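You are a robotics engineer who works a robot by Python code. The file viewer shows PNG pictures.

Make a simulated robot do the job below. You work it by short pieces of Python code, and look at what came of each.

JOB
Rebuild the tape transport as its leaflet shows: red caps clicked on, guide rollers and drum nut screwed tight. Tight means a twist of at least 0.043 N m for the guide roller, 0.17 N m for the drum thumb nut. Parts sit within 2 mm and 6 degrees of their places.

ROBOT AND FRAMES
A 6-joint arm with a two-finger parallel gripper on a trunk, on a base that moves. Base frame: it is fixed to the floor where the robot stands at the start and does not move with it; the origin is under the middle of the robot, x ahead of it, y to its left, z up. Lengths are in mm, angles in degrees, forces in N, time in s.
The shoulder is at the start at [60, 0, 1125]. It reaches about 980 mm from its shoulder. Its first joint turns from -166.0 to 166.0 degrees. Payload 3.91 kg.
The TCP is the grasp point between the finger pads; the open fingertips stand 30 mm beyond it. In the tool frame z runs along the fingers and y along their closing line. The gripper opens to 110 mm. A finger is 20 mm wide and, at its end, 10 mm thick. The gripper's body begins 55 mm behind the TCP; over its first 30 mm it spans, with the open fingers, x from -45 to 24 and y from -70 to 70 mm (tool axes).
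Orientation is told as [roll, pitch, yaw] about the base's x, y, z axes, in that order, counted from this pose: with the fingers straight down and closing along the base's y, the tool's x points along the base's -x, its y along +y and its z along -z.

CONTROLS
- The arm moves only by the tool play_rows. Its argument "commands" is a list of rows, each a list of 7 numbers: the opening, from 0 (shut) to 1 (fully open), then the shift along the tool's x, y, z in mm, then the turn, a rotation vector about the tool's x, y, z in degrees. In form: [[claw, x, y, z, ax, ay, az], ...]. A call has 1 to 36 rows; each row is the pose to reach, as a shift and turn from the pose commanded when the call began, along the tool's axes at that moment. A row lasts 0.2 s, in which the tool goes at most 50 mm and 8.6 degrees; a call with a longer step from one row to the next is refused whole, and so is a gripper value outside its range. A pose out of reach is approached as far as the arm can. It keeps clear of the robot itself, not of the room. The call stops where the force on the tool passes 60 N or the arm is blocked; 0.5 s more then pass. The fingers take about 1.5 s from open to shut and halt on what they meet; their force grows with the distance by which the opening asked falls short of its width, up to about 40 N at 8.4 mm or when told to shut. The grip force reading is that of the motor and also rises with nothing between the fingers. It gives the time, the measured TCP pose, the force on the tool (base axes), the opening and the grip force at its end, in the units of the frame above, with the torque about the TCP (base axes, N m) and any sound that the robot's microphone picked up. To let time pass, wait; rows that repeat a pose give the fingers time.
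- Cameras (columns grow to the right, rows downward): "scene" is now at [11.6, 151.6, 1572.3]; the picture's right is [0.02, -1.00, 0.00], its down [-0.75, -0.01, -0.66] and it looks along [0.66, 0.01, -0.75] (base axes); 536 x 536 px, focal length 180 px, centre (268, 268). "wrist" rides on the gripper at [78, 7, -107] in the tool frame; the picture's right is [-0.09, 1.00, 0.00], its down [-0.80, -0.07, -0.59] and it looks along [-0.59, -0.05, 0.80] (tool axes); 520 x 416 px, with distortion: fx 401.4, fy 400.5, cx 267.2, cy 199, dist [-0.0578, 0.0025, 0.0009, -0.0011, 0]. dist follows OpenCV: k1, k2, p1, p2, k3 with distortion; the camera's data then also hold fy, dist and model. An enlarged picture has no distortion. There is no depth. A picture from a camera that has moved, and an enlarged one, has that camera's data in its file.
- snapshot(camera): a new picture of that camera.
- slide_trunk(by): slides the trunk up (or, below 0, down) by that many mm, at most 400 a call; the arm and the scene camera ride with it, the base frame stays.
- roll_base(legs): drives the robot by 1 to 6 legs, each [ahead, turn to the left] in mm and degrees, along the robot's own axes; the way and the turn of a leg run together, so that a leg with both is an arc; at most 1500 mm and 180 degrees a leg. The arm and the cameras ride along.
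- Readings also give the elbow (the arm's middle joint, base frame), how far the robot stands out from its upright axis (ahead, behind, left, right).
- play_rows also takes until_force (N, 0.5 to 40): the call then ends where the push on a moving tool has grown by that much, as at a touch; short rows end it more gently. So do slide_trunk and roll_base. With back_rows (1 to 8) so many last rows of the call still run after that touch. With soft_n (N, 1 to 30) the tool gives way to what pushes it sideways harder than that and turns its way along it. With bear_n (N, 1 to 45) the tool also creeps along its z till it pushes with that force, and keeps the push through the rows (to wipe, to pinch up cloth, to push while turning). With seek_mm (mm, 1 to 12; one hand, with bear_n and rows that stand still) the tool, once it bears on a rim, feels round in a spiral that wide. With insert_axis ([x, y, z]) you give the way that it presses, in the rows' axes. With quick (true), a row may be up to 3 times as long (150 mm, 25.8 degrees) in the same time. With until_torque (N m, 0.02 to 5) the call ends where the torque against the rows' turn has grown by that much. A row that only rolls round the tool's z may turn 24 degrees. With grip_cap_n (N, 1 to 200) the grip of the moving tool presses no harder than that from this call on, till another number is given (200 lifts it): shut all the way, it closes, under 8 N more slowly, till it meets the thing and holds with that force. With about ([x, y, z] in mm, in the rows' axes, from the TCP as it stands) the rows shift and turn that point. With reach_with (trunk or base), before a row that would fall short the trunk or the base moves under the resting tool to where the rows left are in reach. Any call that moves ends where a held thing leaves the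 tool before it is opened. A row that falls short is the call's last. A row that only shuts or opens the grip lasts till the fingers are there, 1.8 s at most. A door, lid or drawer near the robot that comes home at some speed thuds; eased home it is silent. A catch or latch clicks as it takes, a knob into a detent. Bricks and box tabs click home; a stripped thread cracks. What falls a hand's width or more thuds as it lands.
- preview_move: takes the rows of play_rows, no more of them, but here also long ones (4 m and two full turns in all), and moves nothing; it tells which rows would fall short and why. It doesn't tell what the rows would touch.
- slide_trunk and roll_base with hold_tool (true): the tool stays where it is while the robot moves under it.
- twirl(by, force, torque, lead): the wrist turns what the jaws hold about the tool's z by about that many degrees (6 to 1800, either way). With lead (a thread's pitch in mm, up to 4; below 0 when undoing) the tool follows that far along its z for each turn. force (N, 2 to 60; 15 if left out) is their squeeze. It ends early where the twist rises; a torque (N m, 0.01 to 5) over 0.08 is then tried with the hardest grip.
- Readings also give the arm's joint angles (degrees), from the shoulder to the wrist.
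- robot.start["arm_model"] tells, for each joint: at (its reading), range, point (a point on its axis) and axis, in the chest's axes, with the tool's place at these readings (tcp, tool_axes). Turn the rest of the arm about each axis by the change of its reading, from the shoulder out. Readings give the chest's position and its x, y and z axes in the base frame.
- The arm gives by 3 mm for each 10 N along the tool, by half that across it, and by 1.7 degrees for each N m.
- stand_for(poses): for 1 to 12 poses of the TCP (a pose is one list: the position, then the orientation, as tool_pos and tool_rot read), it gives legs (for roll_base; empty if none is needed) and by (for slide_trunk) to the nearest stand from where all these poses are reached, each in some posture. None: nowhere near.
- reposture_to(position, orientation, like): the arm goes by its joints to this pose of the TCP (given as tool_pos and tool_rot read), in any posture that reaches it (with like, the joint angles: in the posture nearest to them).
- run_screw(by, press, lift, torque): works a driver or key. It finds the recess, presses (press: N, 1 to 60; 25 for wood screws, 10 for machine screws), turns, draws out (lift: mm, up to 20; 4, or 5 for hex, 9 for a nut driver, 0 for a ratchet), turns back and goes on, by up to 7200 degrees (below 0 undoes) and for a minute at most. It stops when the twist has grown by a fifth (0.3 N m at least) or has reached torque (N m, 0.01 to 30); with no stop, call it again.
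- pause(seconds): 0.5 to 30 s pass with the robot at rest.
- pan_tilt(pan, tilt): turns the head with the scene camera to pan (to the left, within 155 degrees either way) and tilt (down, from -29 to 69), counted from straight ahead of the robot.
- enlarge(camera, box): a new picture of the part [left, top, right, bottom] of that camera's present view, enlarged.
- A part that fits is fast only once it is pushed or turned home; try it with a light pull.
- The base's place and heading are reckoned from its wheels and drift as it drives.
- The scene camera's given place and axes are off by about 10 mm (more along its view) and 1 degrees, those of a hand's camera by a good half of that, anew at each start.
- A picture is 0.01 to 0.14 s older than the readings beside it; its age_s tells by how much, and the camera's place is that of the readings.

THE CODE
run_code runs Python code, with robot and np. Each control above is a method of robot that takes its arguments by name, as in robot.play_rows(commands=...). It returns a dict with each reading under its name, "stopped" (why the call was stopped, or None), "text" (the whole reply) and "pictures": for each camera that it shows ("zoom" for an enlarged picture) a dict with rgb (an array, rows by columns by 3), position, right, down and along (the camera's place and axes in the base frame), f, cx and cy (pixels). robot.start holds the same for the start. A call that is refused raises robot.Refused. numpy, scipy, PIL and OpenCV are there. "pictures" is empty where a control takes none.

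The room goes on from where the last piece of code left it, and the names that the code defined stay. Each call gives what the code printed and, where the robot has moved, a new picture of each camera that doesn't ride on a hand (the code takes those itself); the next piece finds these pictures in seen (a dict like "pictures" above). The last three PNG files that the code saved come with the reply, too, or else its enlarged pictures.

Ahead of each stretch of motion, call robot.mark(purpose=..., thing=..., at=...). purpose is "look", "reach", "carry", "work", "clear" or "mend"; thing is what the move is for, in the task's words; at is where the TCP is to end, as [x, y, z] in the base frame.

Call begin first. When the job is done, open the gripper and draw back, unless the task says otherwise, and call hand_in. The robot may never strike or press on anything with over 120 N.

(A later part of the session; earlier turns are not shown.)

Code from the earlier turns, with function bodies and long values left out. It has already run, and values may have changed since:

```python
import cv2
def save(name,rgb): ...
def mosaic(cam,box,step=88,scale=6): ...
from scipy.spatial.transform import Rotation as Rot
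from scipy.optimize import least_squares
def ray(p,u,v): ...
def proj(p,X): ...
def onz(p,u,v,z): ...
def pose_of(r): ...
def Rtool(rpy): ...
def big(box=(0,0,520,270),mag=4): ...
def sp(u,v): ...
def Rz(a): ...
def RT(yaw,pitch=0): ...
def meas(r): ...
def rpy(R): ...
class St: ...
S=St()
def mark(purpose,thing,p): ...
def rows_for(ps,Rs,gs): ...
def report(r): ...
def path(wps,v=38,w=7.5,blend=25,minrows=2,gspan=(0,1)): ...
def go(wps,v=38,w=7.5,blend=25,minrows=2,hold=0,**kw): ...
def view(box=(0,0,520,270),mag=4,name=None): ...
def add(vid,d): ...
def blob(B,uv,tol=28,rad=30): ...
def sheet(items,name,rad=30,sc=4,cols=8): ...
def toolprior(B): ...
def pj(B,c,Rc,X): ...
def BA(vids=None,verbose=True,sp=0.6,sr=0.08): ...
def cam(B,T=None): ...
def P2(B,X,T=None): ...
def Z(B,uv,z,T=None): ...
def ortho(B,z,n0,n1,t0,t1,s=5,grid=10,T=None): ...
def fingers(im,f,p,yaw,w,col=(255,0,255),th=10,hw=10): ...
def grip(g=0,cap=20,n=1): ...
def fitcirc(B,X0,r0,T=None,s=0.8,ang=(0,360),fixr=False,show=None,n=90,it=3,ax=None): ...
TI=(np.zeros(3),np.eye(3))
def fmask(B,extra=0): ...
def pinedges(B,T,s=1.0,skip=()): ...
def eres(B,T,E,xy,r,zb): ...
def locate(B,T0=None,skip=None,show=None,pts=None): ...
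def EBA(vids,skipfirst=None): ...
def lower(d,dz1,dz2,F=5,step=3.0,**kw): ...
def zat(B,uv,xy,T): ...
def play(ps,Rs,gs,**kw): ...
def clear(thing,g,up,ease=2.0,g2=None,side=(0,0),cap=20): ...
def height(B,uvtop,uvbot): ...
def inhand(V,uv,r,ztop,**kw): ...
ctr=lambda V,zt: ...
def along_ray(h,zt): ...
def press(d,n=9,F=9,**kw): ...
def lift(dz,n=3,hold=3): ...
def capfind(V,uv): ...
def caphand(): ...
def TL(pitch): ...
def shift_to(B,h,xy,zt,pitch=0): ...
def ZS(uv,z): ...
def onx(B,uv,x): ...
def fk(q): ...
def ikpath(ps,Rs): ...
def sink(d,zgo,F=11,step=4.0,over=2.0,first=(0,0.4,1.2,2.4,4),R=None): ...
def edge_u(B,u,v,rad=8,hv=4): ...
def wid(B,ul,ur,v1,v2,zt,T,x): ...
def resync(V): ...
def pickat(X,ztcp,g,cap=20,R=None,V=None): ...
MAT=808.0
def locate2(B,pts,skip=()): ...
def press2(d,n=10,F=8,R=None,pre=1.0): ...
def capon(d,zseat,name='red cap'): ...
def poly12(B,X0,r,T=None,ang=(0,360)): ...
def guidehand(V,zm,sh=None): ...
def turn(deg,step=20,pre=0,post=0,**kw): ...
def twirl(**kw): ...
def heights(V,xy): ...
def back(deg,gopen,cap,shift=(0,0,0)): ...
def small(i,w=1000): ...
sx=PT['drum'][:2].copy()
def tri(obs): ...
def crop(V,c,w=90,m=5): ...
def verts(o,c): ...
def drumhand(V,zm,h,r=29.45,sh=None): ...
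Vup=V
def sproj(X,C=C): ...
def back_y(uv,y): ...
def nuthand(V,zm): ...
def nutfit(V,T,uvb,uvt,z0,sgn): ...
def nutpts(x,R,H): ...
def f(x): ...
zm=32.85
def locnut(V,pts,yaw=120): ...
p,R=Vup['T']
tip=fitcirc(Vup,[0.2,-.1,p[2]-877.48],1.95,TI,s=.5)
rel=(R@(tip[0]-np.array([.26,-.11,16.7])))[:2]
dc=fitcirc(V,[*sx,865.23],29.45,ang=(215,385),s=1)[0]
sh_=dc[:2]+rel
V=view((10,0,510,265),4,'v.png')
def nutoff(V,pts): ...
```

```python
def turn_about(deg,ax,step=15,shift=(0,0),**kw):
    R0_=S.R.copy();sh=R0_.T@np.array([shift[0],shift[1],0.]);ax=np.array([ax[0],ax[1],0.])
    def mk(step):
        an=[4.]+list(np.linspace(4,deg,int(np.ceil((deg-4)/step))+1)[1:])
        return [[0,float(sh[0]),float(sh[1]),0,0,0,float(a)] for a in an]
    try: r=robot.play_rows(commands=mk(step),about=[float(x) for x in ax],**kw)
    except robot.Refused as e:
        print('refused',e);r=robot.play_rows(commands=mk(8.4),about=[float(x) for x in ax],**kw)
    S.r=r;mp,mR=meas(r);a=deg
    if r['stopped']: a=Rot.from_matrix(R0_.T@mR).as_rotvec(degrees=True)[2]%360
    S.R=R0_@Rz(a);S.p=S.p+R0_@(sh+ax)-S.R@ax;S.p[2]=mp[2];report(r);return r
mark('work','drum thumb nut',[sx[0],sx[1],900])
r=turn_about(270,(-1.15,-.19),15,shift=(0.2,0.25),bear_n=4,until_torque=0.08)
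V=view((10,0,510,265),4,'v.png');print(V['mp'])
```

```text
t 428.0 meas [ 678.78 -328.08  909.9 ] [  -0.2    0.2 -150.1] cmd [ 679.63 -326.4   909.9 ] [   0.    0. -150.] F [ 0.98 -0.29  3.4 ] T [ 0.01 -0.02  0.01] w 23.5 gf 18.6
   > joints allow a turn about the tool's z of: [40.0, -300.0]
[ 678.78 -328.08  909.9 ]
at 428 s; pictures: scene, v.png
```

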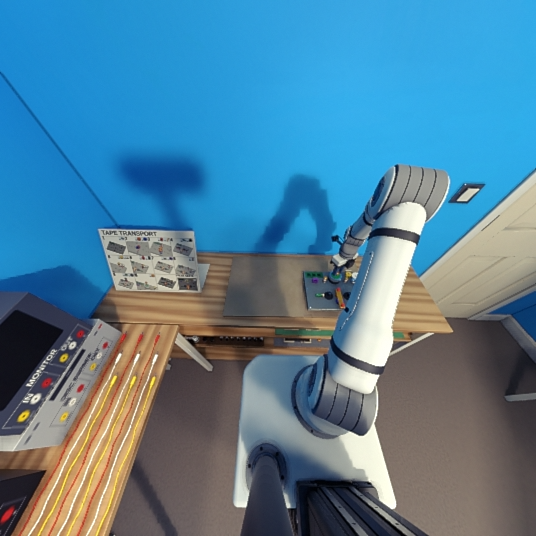

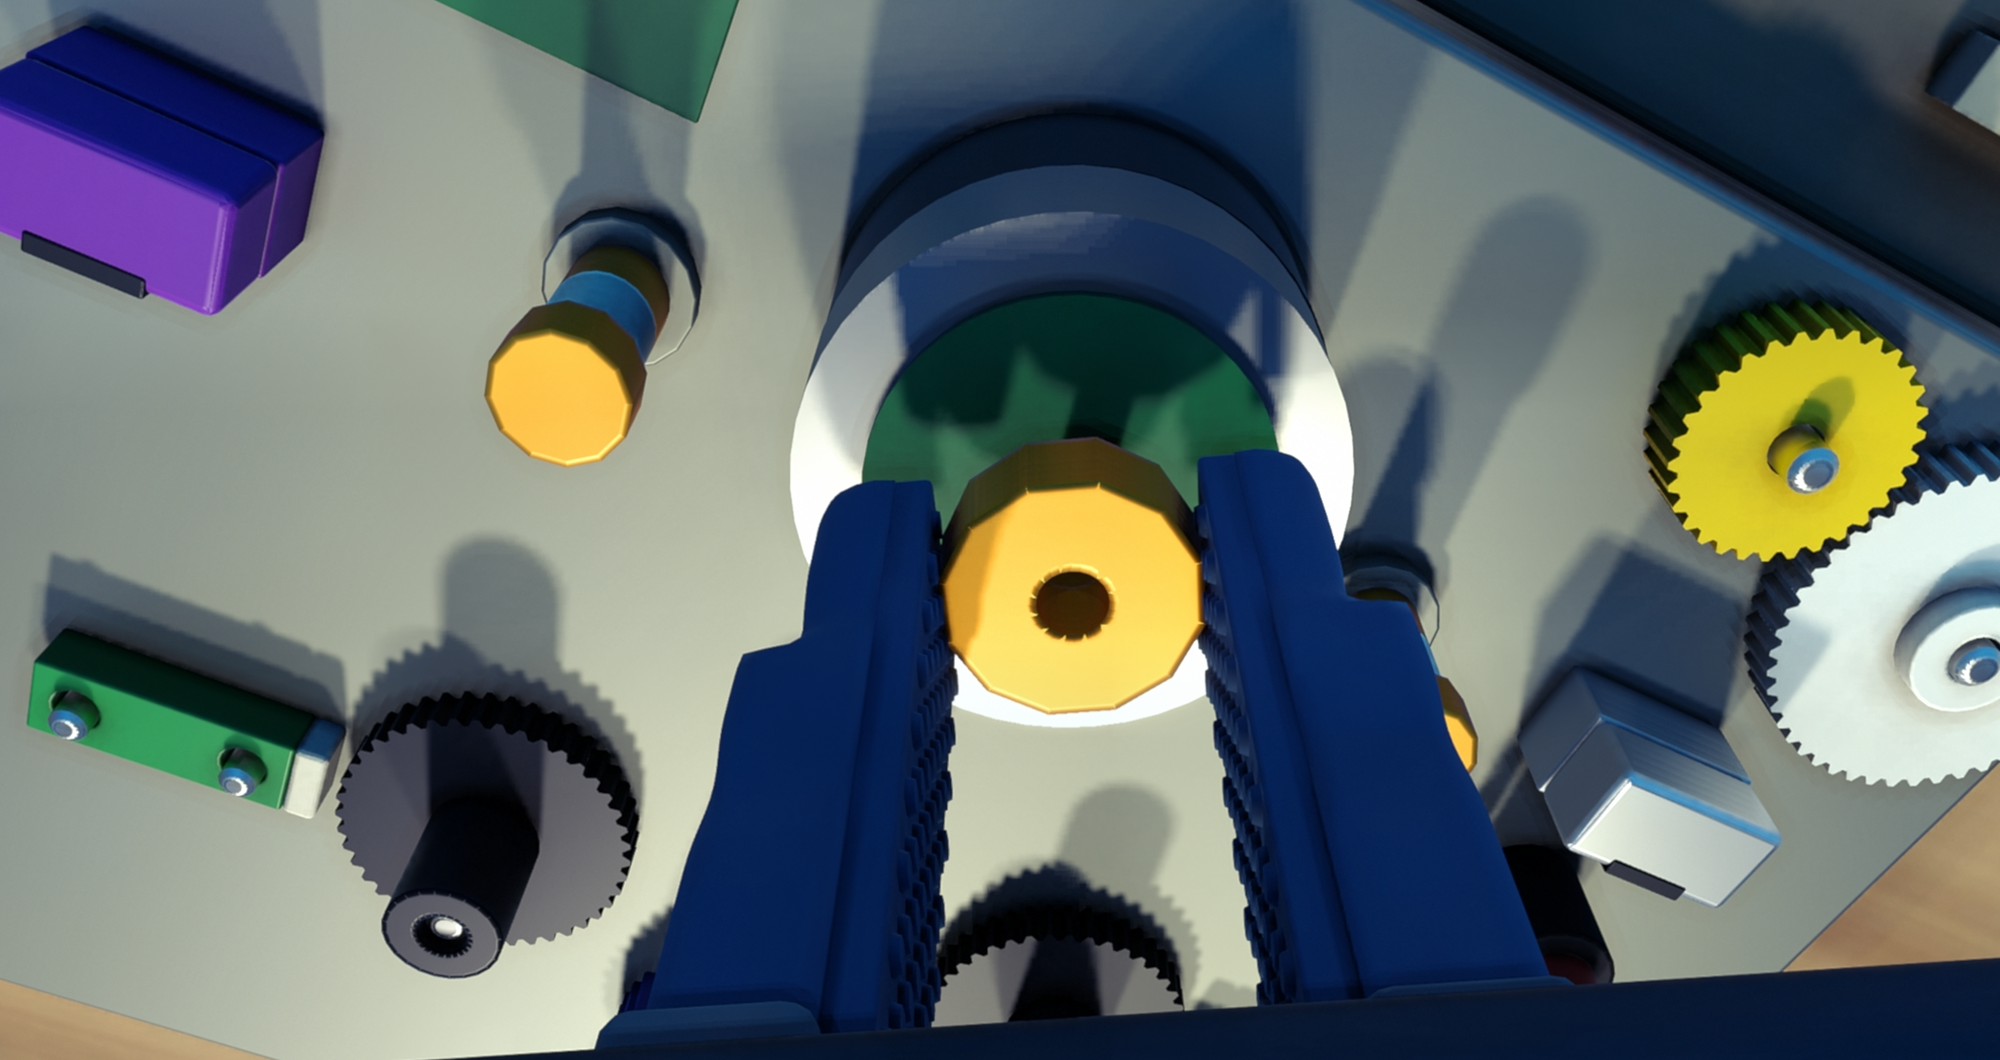

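```python
locate2(V,{'pcb1':(697,122),'yel':(1815,473),'white':(1980,666),'bL1':(234,786),'bL2':(65,727),'reelL':(446,928),'gLt':(559,398)})
dc=fitcirc(V,[*sx,865.23],29.45,ang=(-60,120),s=1);print(dc);sh_=dc[0][:2]+rel
uv=P2(V,np.array([[-.71,-.19,32.13]]),TI)[0]
for dep in(32.7,33.5,34):
    zb=V['T'][0][2]-dep;q=np.array(Z(V,uv,zb+.45,V['T'])).reshape(-1);print(dep,zb,q[:2],'nut - shaft',q[:2]-sh_,'vs PT',q[:2]-sx)
# drum top radius seen in the tool frame at one fixed depth: grows as the hand sinks
for B,an in((S.views[-3],(-95,95,150,210)),(S.views[-2],(-95,95,150,210)),(V,(-95,95,155,205))):
    o=fitcirc(B,[-1.2,-.2,45.8],29.45,TI,ang=(-95,95,165,195),s=1.2);print(o,'depth',(45.8+107)*29.45/o[1]-107)
```

```text
locate 100 n 0 pins 0 med nan inl nan T-prior [ 0.02 -0.16  0.61 -0.03 -0.02  0.04] sd [0.1  0.1  0.12] T [ 679.4  -327.92  911.13] [  -0.2     0.14 -150.06] T-cmd [-0.23 -1.52  1.23]
[[-1.3, 0.7], [0.2, -0.9], [0.6, 1.6], [0.7, -0.9], [-0.4, 1.5], [0.9, -1.5], [-0.4, -0.3]]
(array([ 678.55, -328.46,  865.23]), np.float64(29.492323093043957), 0.020676472590366757, 0.9666666666666667)
32.7 878.4329707992046 [ 678.64 -328.01] nut - shaft [0.15 0.4 ] vs PT [0.42 0.76]
33.5 877.6329707992046 [ 678.26 -328.21] nut - shaft [-0.24  0.2 ] vs PT [0.03 0.56]
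34 877.1329707992046 [ 678.02 -328.34] nut - shaft [-0.48  0.07] vs PT [-0.21  0.43]
(array([-0.79,  0.1 , 45.8 ]), np.float64(29.468569678599348), 0.019885734902594265, 1.0) depth 45.703712771915065
(array([-1.28, -0.51, 45.8 ]), np.float64(29.478142599017072), 0.01995795638323905, 0.9888888888888889) depth 45.65412279232436
(array([-1.1,  0.2, 45.8]), np.float64(29.498274812878112), 0.02036638349888875, 0.9888888888888889) depth 45.54993820979135
at 428 s; pictures: none, as the robot has not moved
```

```python
Xn=np.array([828.05,-126.,818.]);L=[]
for B in S.views[:97]:
    T=B.get('T') or toolprior(B);q=T[1].T@(Xn-T[0])
    try: uv=P2(B,Xn[None],T)[0]
    except Exception as e: continue
    h,w=B['rgb'].shape[:2];d=Xn-B['position']
    if 0<uv[0]<w and 0<uv[1]<h and d@B['along']>0: L.append((B['id'],uv));print(B['id'],uv.round(),'tan',round(np.hypot(d[0],d[1])/-d[2],2),'dist',round(np.linalg.norm(d)))
def crop2(B,c,w=50,m=6,gam=.55):
    im=np.pad(B['rgb'],((w,w),(w,w),(0,0)));x,y=int(c[0]),int(c[1]);o=cv2.resize(im[y:y+2*w,x:x+2*w],None,fx=m,fy=m,interpolation=cv2.INTER_CUBIC)
    return np.clip(255*(o/255.)**gam,0,255).astype(np.uint8)
save('c.png',np.vstack([np.hstack([crop2(S.views[95],(1078,536)),crop2(S.views[96],(1073,603)),crop2(S.views[97],(1073,603))]),np.hstack([crop2(S.views[99],(1073,603)),crop2(S.views[100],(1073,603),gam=.4),crop2(S.views[92],(301,923))])]))
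z=robot.enlarge(camera='scene',box=[128,272,168,300]);im=z['pictures']['zoom']['rgb'];save('leaf.png',cv2.resize(im,None,fx=2.5,fy=2.5,interpolation=cv2.INTER_CUBIC))
```

```text
0 [1350.  845.] tan 0.88 dist 592
1 [1861.  881.] tan 1.1 dist 460
36 [ 858. 1031.] tan 1.06 dist 257
40 [1411.  389.] tan 1.38 dist 214
50 [1258.  677.] tan 0.81 dist 238
62 [548. 796.] tan 0.81 dist 242
78 [545. 588.] tan 0.59 dist 228
79 [330. 789.] tan 0.78 dist 186
91 [431. 714.] tan 0.84 dist 221
92 [310. 925.] tan 1.1 dist 192
95 [1074.  538.] tan 0.55 dist 179
96 [1082.  620.] tan 0.62 dist 152
at 428 s; pictures: c.png, leaf.png
```

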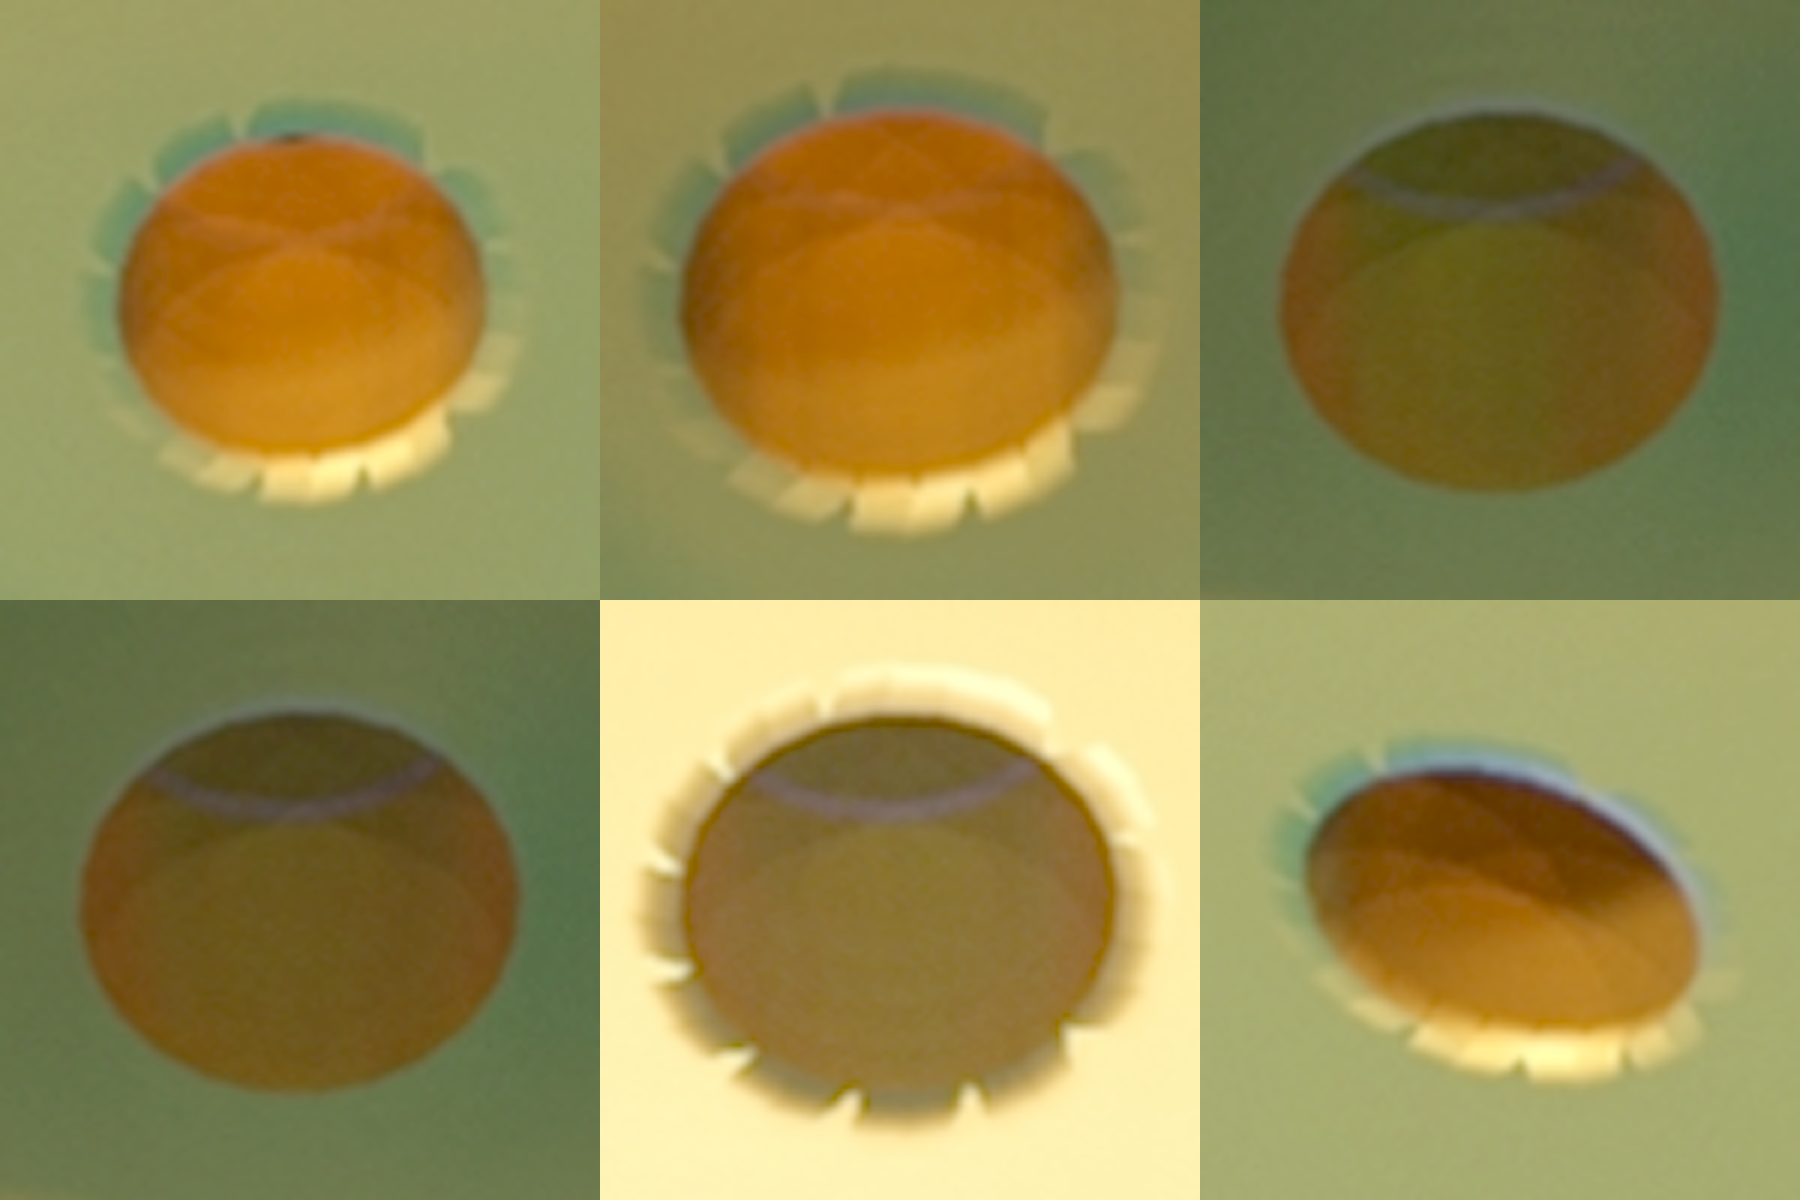

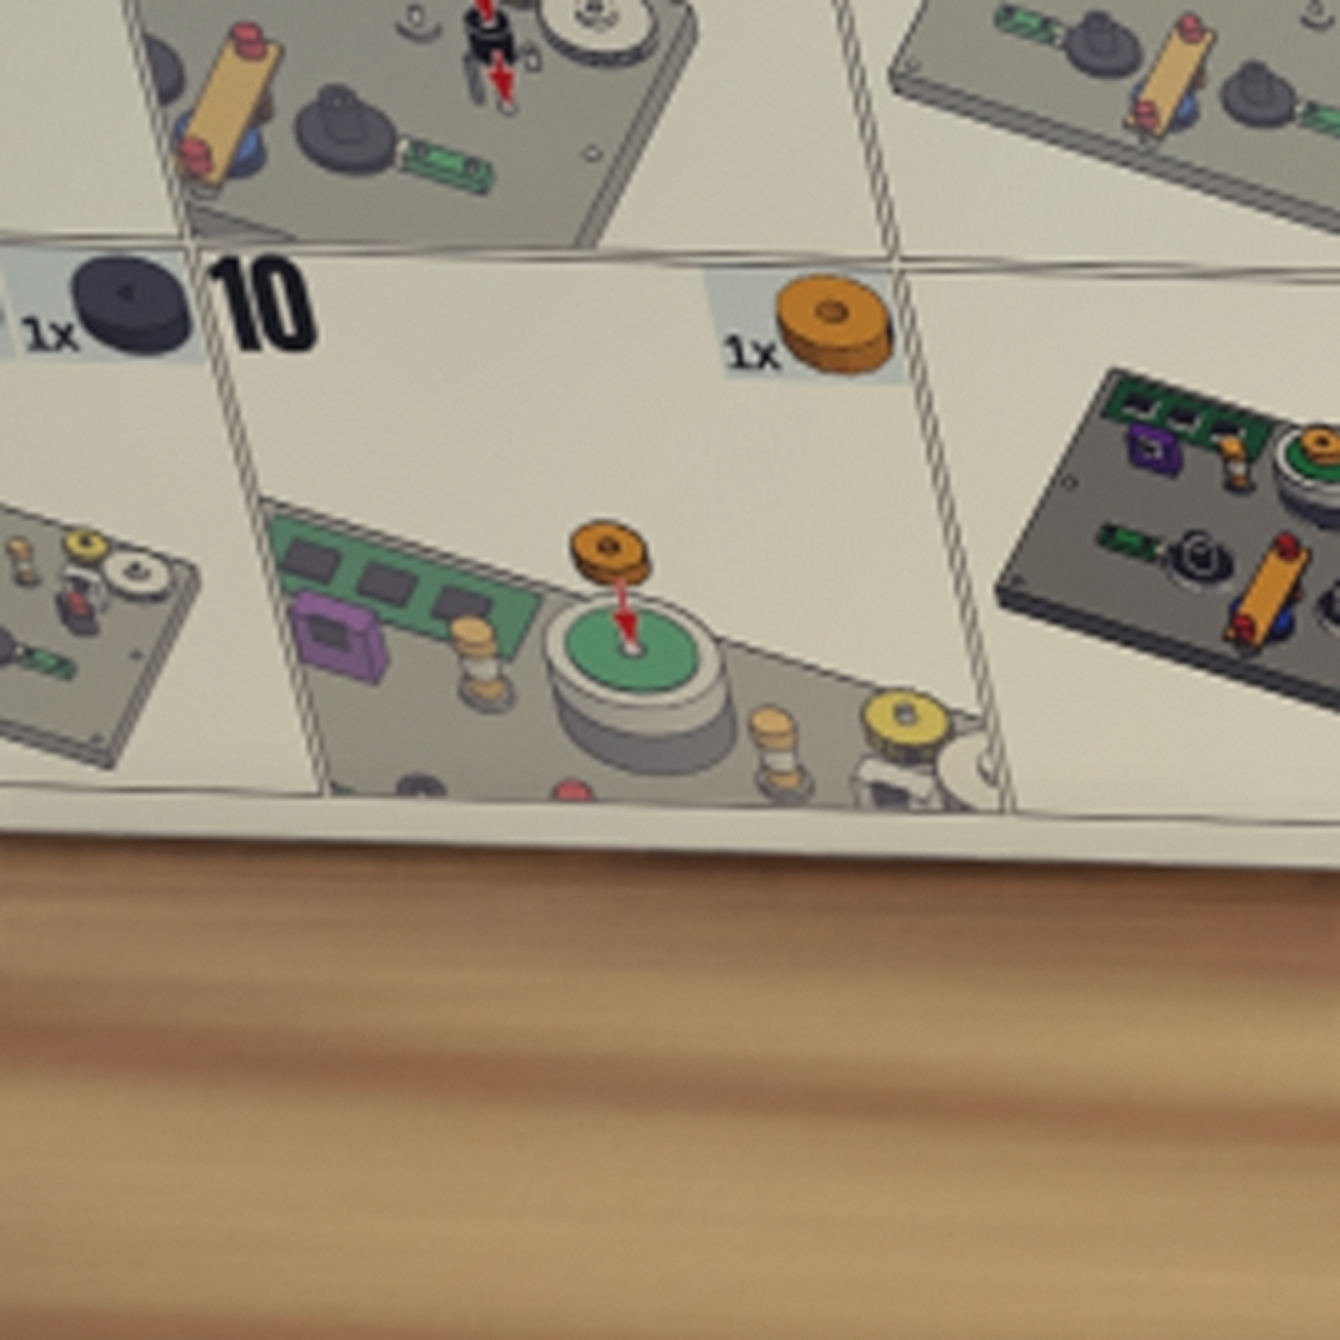

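```python
D=dict(L);ids=[36,40,50,62,78,79,91,92]
cs=[crop(S.views[i],D[i],120,2) for i in ids]
save('c.png',np.vstack([np.hstack(cs[:4]),np.hstack(cs[4:])]))
print([(i,'T' in S.views[i],S.views[i]['rgb'].shape) for i in ids])
```

```text
[(36, False, (1060, 1280, 3)), (40, False, (1060, 1600, 3)), (50, False, (1060, 1280, 3)), (62, False, (1060, 1600, 3)), (78, False, (1060, 1280, 3)), (79, False, (840, 720, 3)), (91, False, (1060, 2000, 3)), (92, False, (1060, 2000, 3))]
at 428 s; pictures: c.png
```

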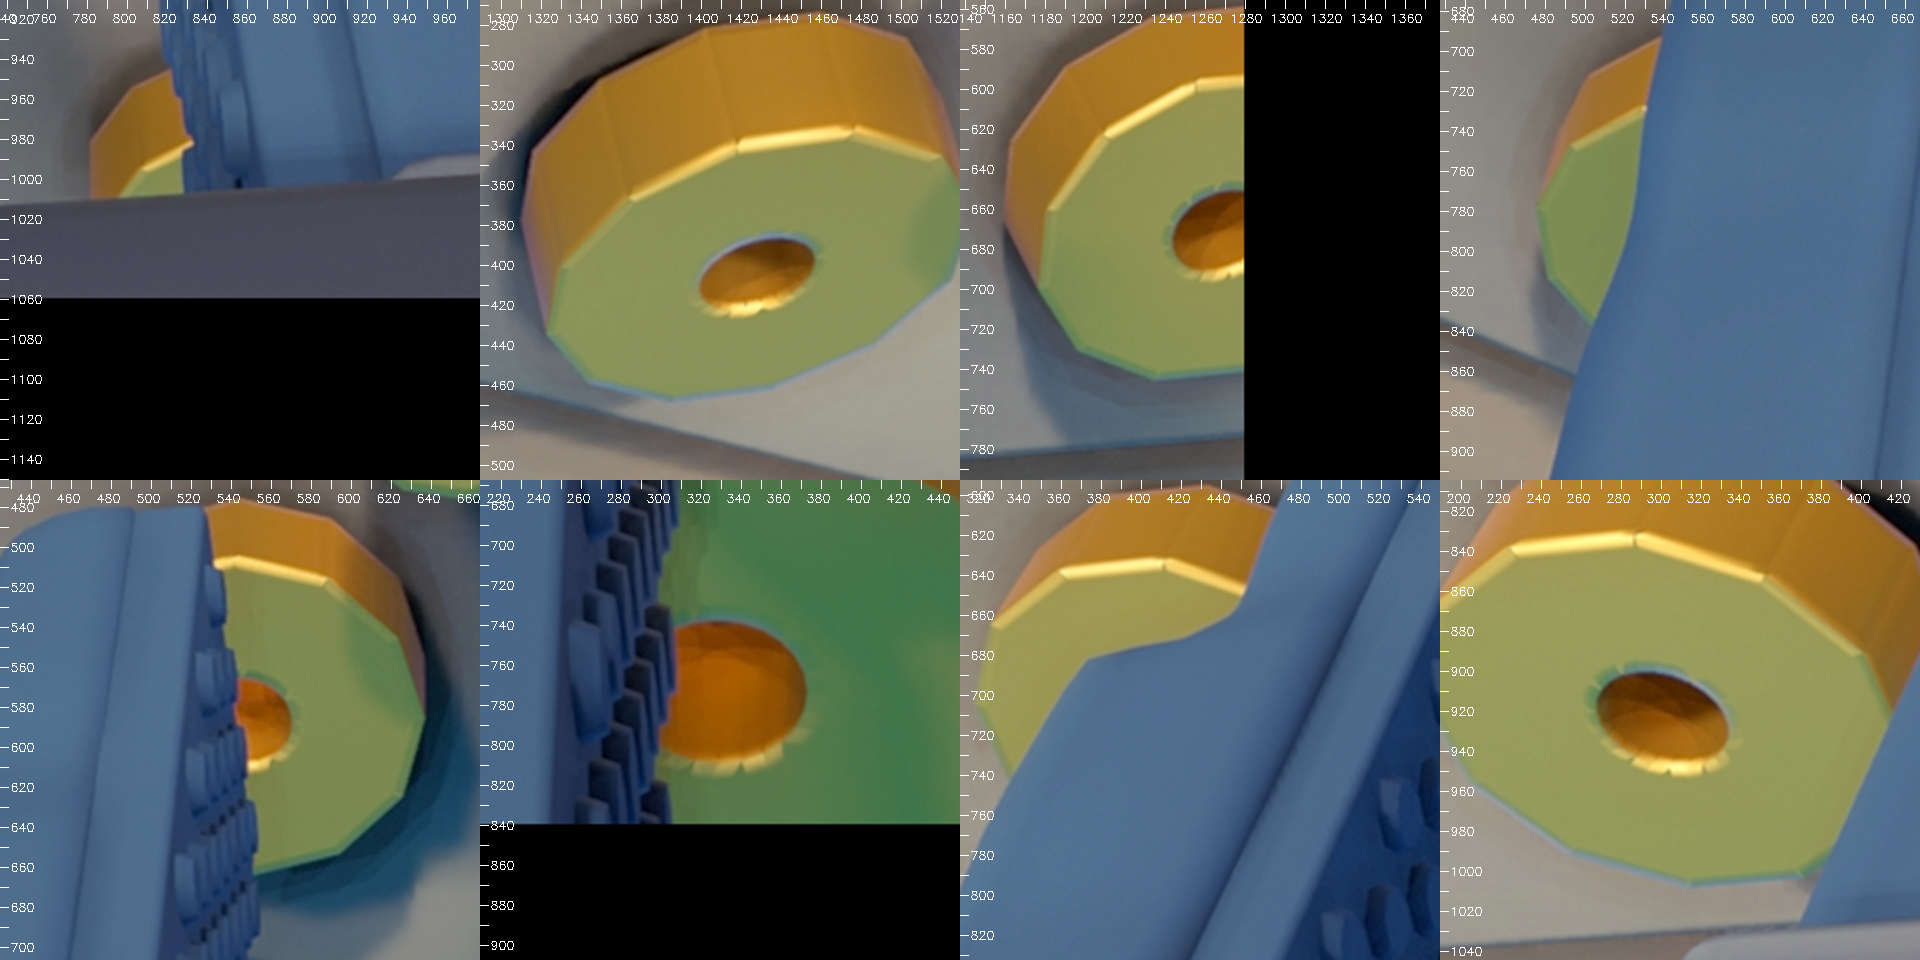

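```python
obs=[(40,(1429,404)),(50,(1274,670)),(78,(546,586)),(79,(328,773)),(92,(301,923)),(95,(1078,536))]
def f(X):
    o=[]
    for i,uv in obs:
        B=S.views[i];o.append((np.array(Z(B,uv,X[2],toolprior(B))).reshape(-1)-X)[:2])
    return np.concatenate(o)
s=least_squares(f,[827,-126,820.]);print(s.x,'height over mat',s.x[2]+.4-MAT,s.fun.reshape(-1,2).round(2),np.sqrt(np.diag(np.linalg.inv(s.jac.T@s.jac))*np.sum(s.fun**2)/9))
for col in(2.5,3,3.5,4):
    dep=33.45-col-.45;k=(dep+107)/(32.13+107);print(col,'x',78-(78+.71)*k,'R',12.85*k,'head',8.9*k+.9)
```

```text
[ 825.56 -125.54  821.1 ] height over mat 13.496755547379735 [[ 1.25  0.44]
 [-0.55  0.27]
 [ 0.48 -0.69]
 [-1.33 -0.68]
 [-0.45  0.73]
 [ 0.6  -0.07]] [0.56 0.35 0.63]
2.5 x 0.21213972543664283 R 12.699453748292964 head 9.695730611658162
3 x 0.4950046718896033 R 12.65327391648099 head 9.663746136706678
3.5 x 0.7778696183425637 R 12.607094084669015 head 9.631761661755194
4 x 1.06073456479551 R 12.56091425285704 head 9.59977718680371
at 428 s; pictures: none, as the robot has not moved
```

```python
mark('mend','drum thumb nut',[sx[0],sx[1],903])
d=(S.R@np.array([-1.8,.3,0]))[:2];print(d)
r=press(d,9,F=4)
V=view((10,0,510,265),4,'v.png');print(V['mp'],V['mp'][2]+.3-33.45)
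```

```text
[-1.41 -1.16]
t 430.1 meas [ 676.   -329.89  904.  ] [  -0.2    0.  -149.7] cmd [ 678.22 -327.56  904.  ] [   0.    0. -150.] F [-0.94  0.16  0.3 ] T [-0.02  0.01  0.  ] w 23.6 gf 19.5
   > mean force: [-0.12, 0.18, 0.53]
   > joints allow a turn about the tool's z of: [40.0, -300.0]
[ 676.   -329.89  904.  ] 870.8499999999999
at 430 s; pictures: scene, v.png
```

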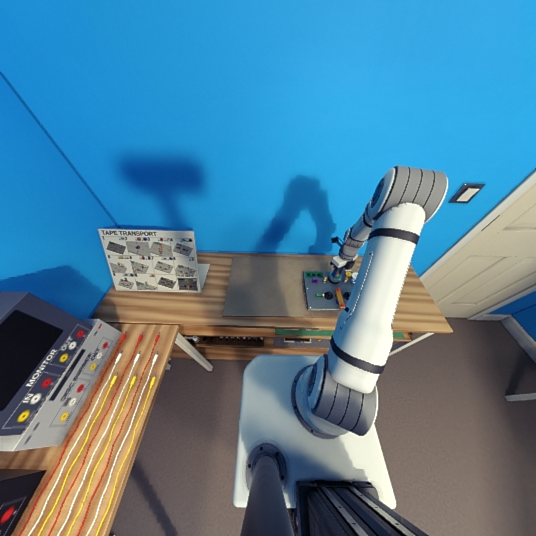

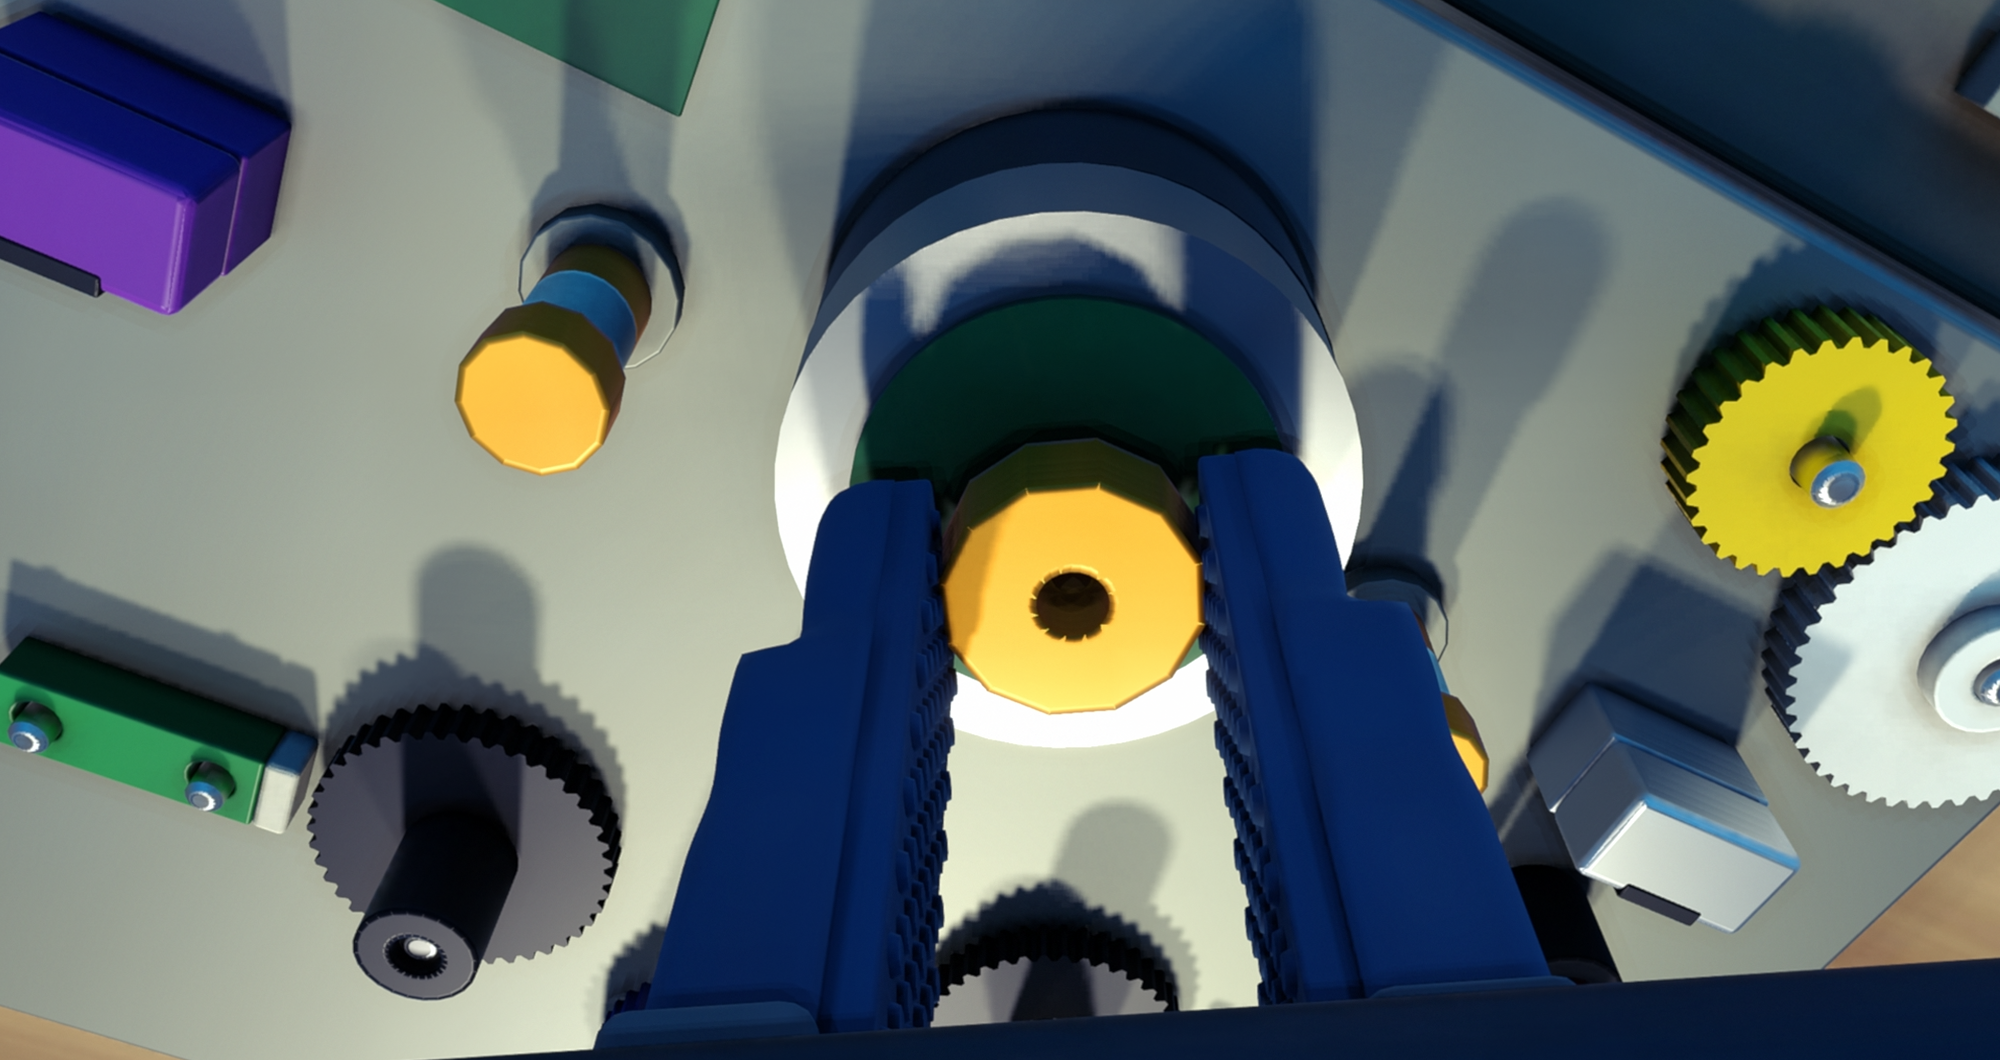

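```python
def drumdepth(V,z0):
    o=fitcirc(V,[.6,-.2,z0],29.45,TI,ang=(-95,95,165,195),s=1.5);dep=(z0+107)*29.45/o[1]-107
    o=fitcirc(V,[o[0][0],o[0][1],dep],29.45,TI,ang=(-95,95,165,195),s=.8);dep=(dep+107)*29.45/o[1]-107;print('drum top in tool',o[0][:2].round(2),'depth',round(dep,2),o[2:]);return o[0],dep
drumdepth(V,38.5)
mark('work','drum thumb nut',[sx[0],sx[1],900])
r=turn(30,step=10,pre=3,post=1,bear_n=4,until_torque=0.08)
V=view((10,0,510,265),4,'v.png');c,dep=drumdepth(V,37.5);print('nut foot above green board',dep-1.3-33.45)
```

```text
drum top in tool [ 1.31 -0.14] depth 38.33 (0.021646254819362554, 1.0)
t 431.7 meas [ 675.84 -329.35  903.9 ] [  -0.4   -0.1 -179.7] cmd [ 678.22 -327.56  903.9 ] [  0.   0. 180.] F [-3.43  0.58  3.  ] T [0.01 0.02 0.06] w 23.6 gf 19.1
   > joints allow a turn about the tool's z of: [10.0, -330.0]
drum top in tool [ 1.26 -0.31] depth 38.24 (0.020547200717262015, 0.9722222222222222)
nut foot above green board 3.4866746016265324
at 432 s; pictures: scene, v.png
```

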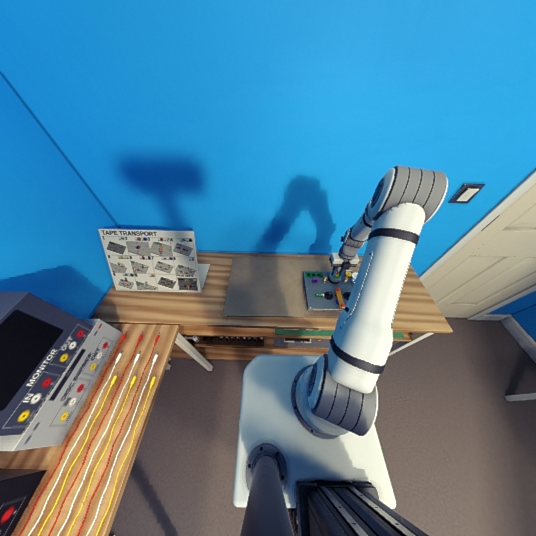

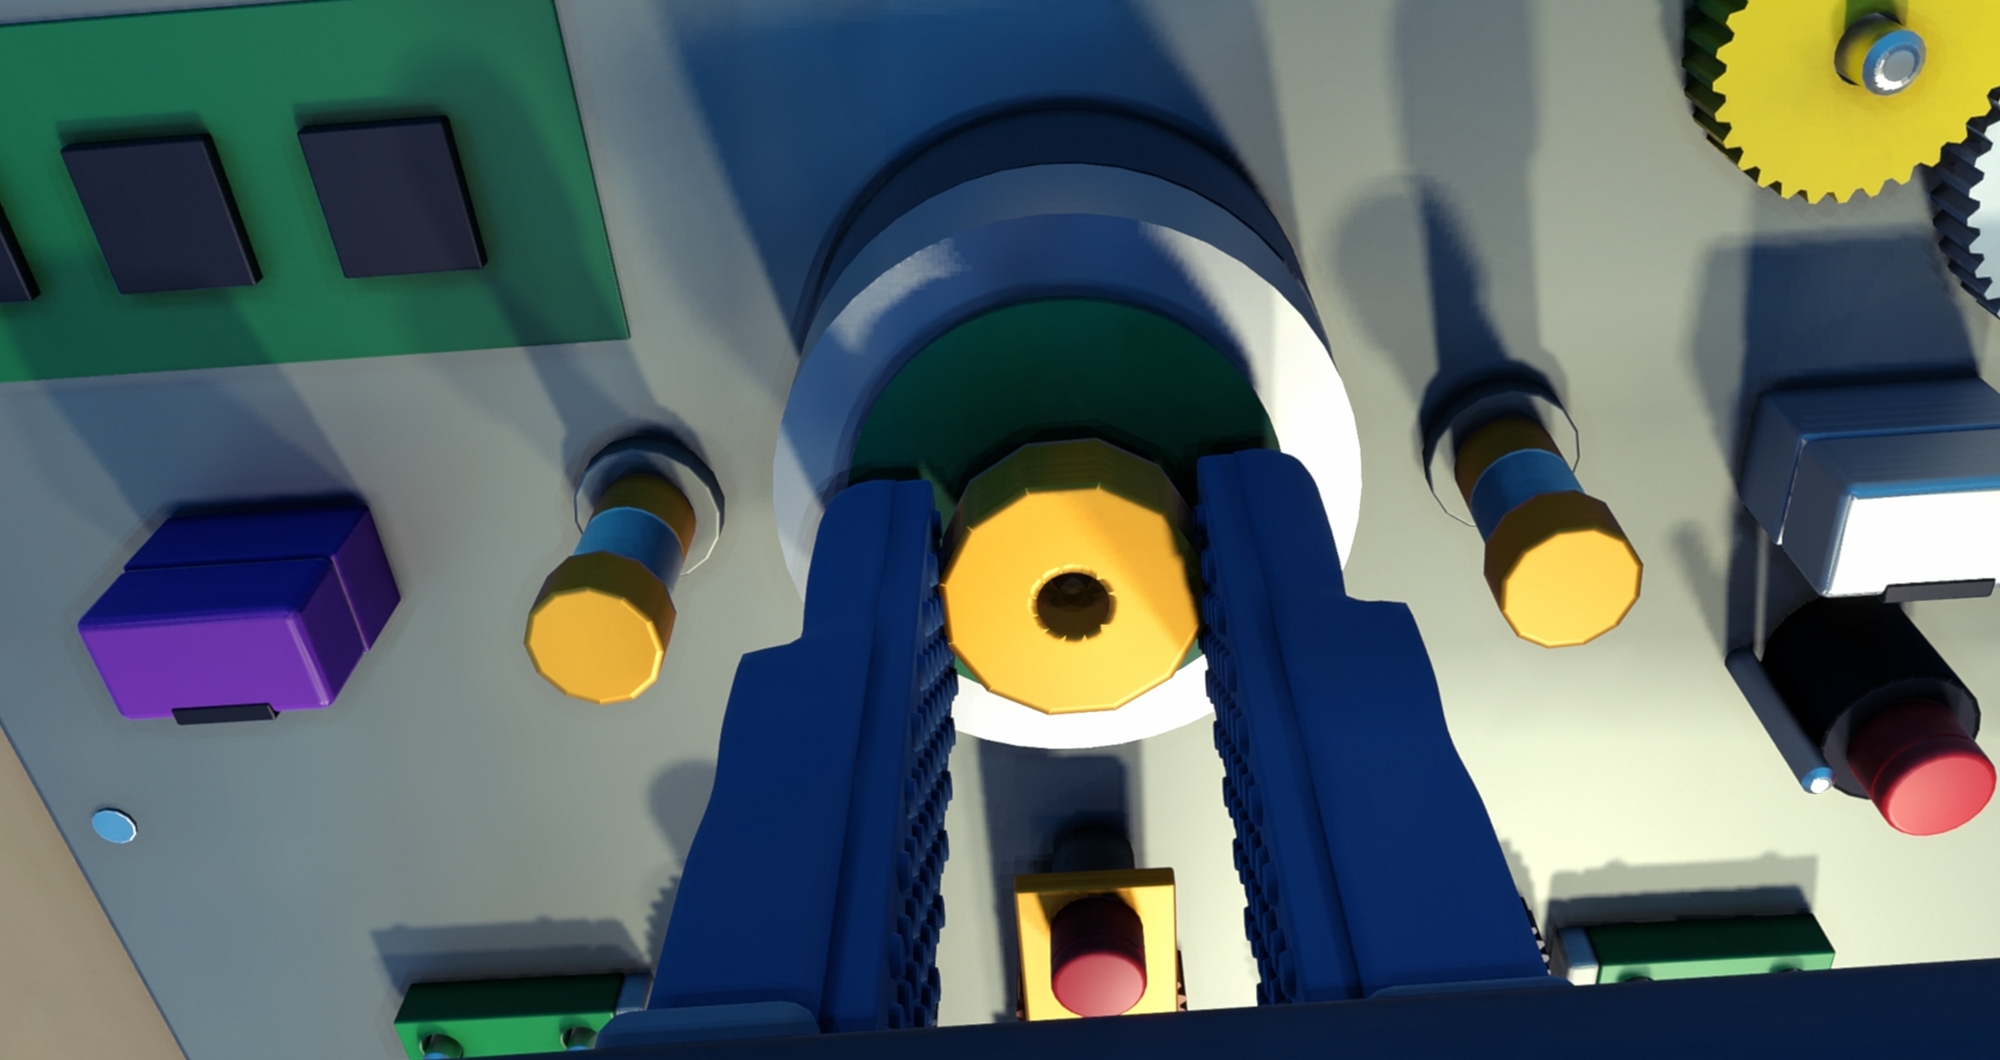

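```python
r=back(300,33,14,shift=(0.7,0.1,0.9))
V=view((10,0,510,265),4,'v0.png');c,dep=drumdepth(V,38.2)
if not r['stopped']:
    r=turn(300,step=18.75,bear_n=2.5,until_torque=0.08)
V=view((10,0,510,265),4,'v.png');c,dep=drumdepth(V,dep-.8)
```

```text
t 437.2 meas [ 678.13 -328.87  902.5 ] [  0.   -0.2 120. ] cmd [ 678.92 -327.46  904.8 ] [  0.   0. 120.] F [0.41 0.35 0.6 ] T [0.03 0.02 0.  ] w 23.9 gf 11.8
   > mean force: [-0.08, -0.06, 0.46]
   > joints allow a turn about the tool's z of: [310.0, -30.0]
drum top in tool [-0.41 -0.48] depth 37.75 (0.020138221256106092, 0.9944444444444445)
t 440.9 meas [ 677.77 -328.91  901.2 ] [   0.1    0.1 -179.7] cmd [ 678.92 -327.46  901.2 ] [  0.   0. 180.] F [ 0.31 -0.05  1.1 ] T [-0.01 -0.02  0.01] w 23.5 gf 11.8
   > joints allow a turn about the tool's z of: [10.0, -330.0]
drum top in tool [ 0.06 -0.4 ] depth 36.47 (0.0381980337029475, 0.9777777777777777)
at 441 s; pictures: scene, v0.png, v.png
```

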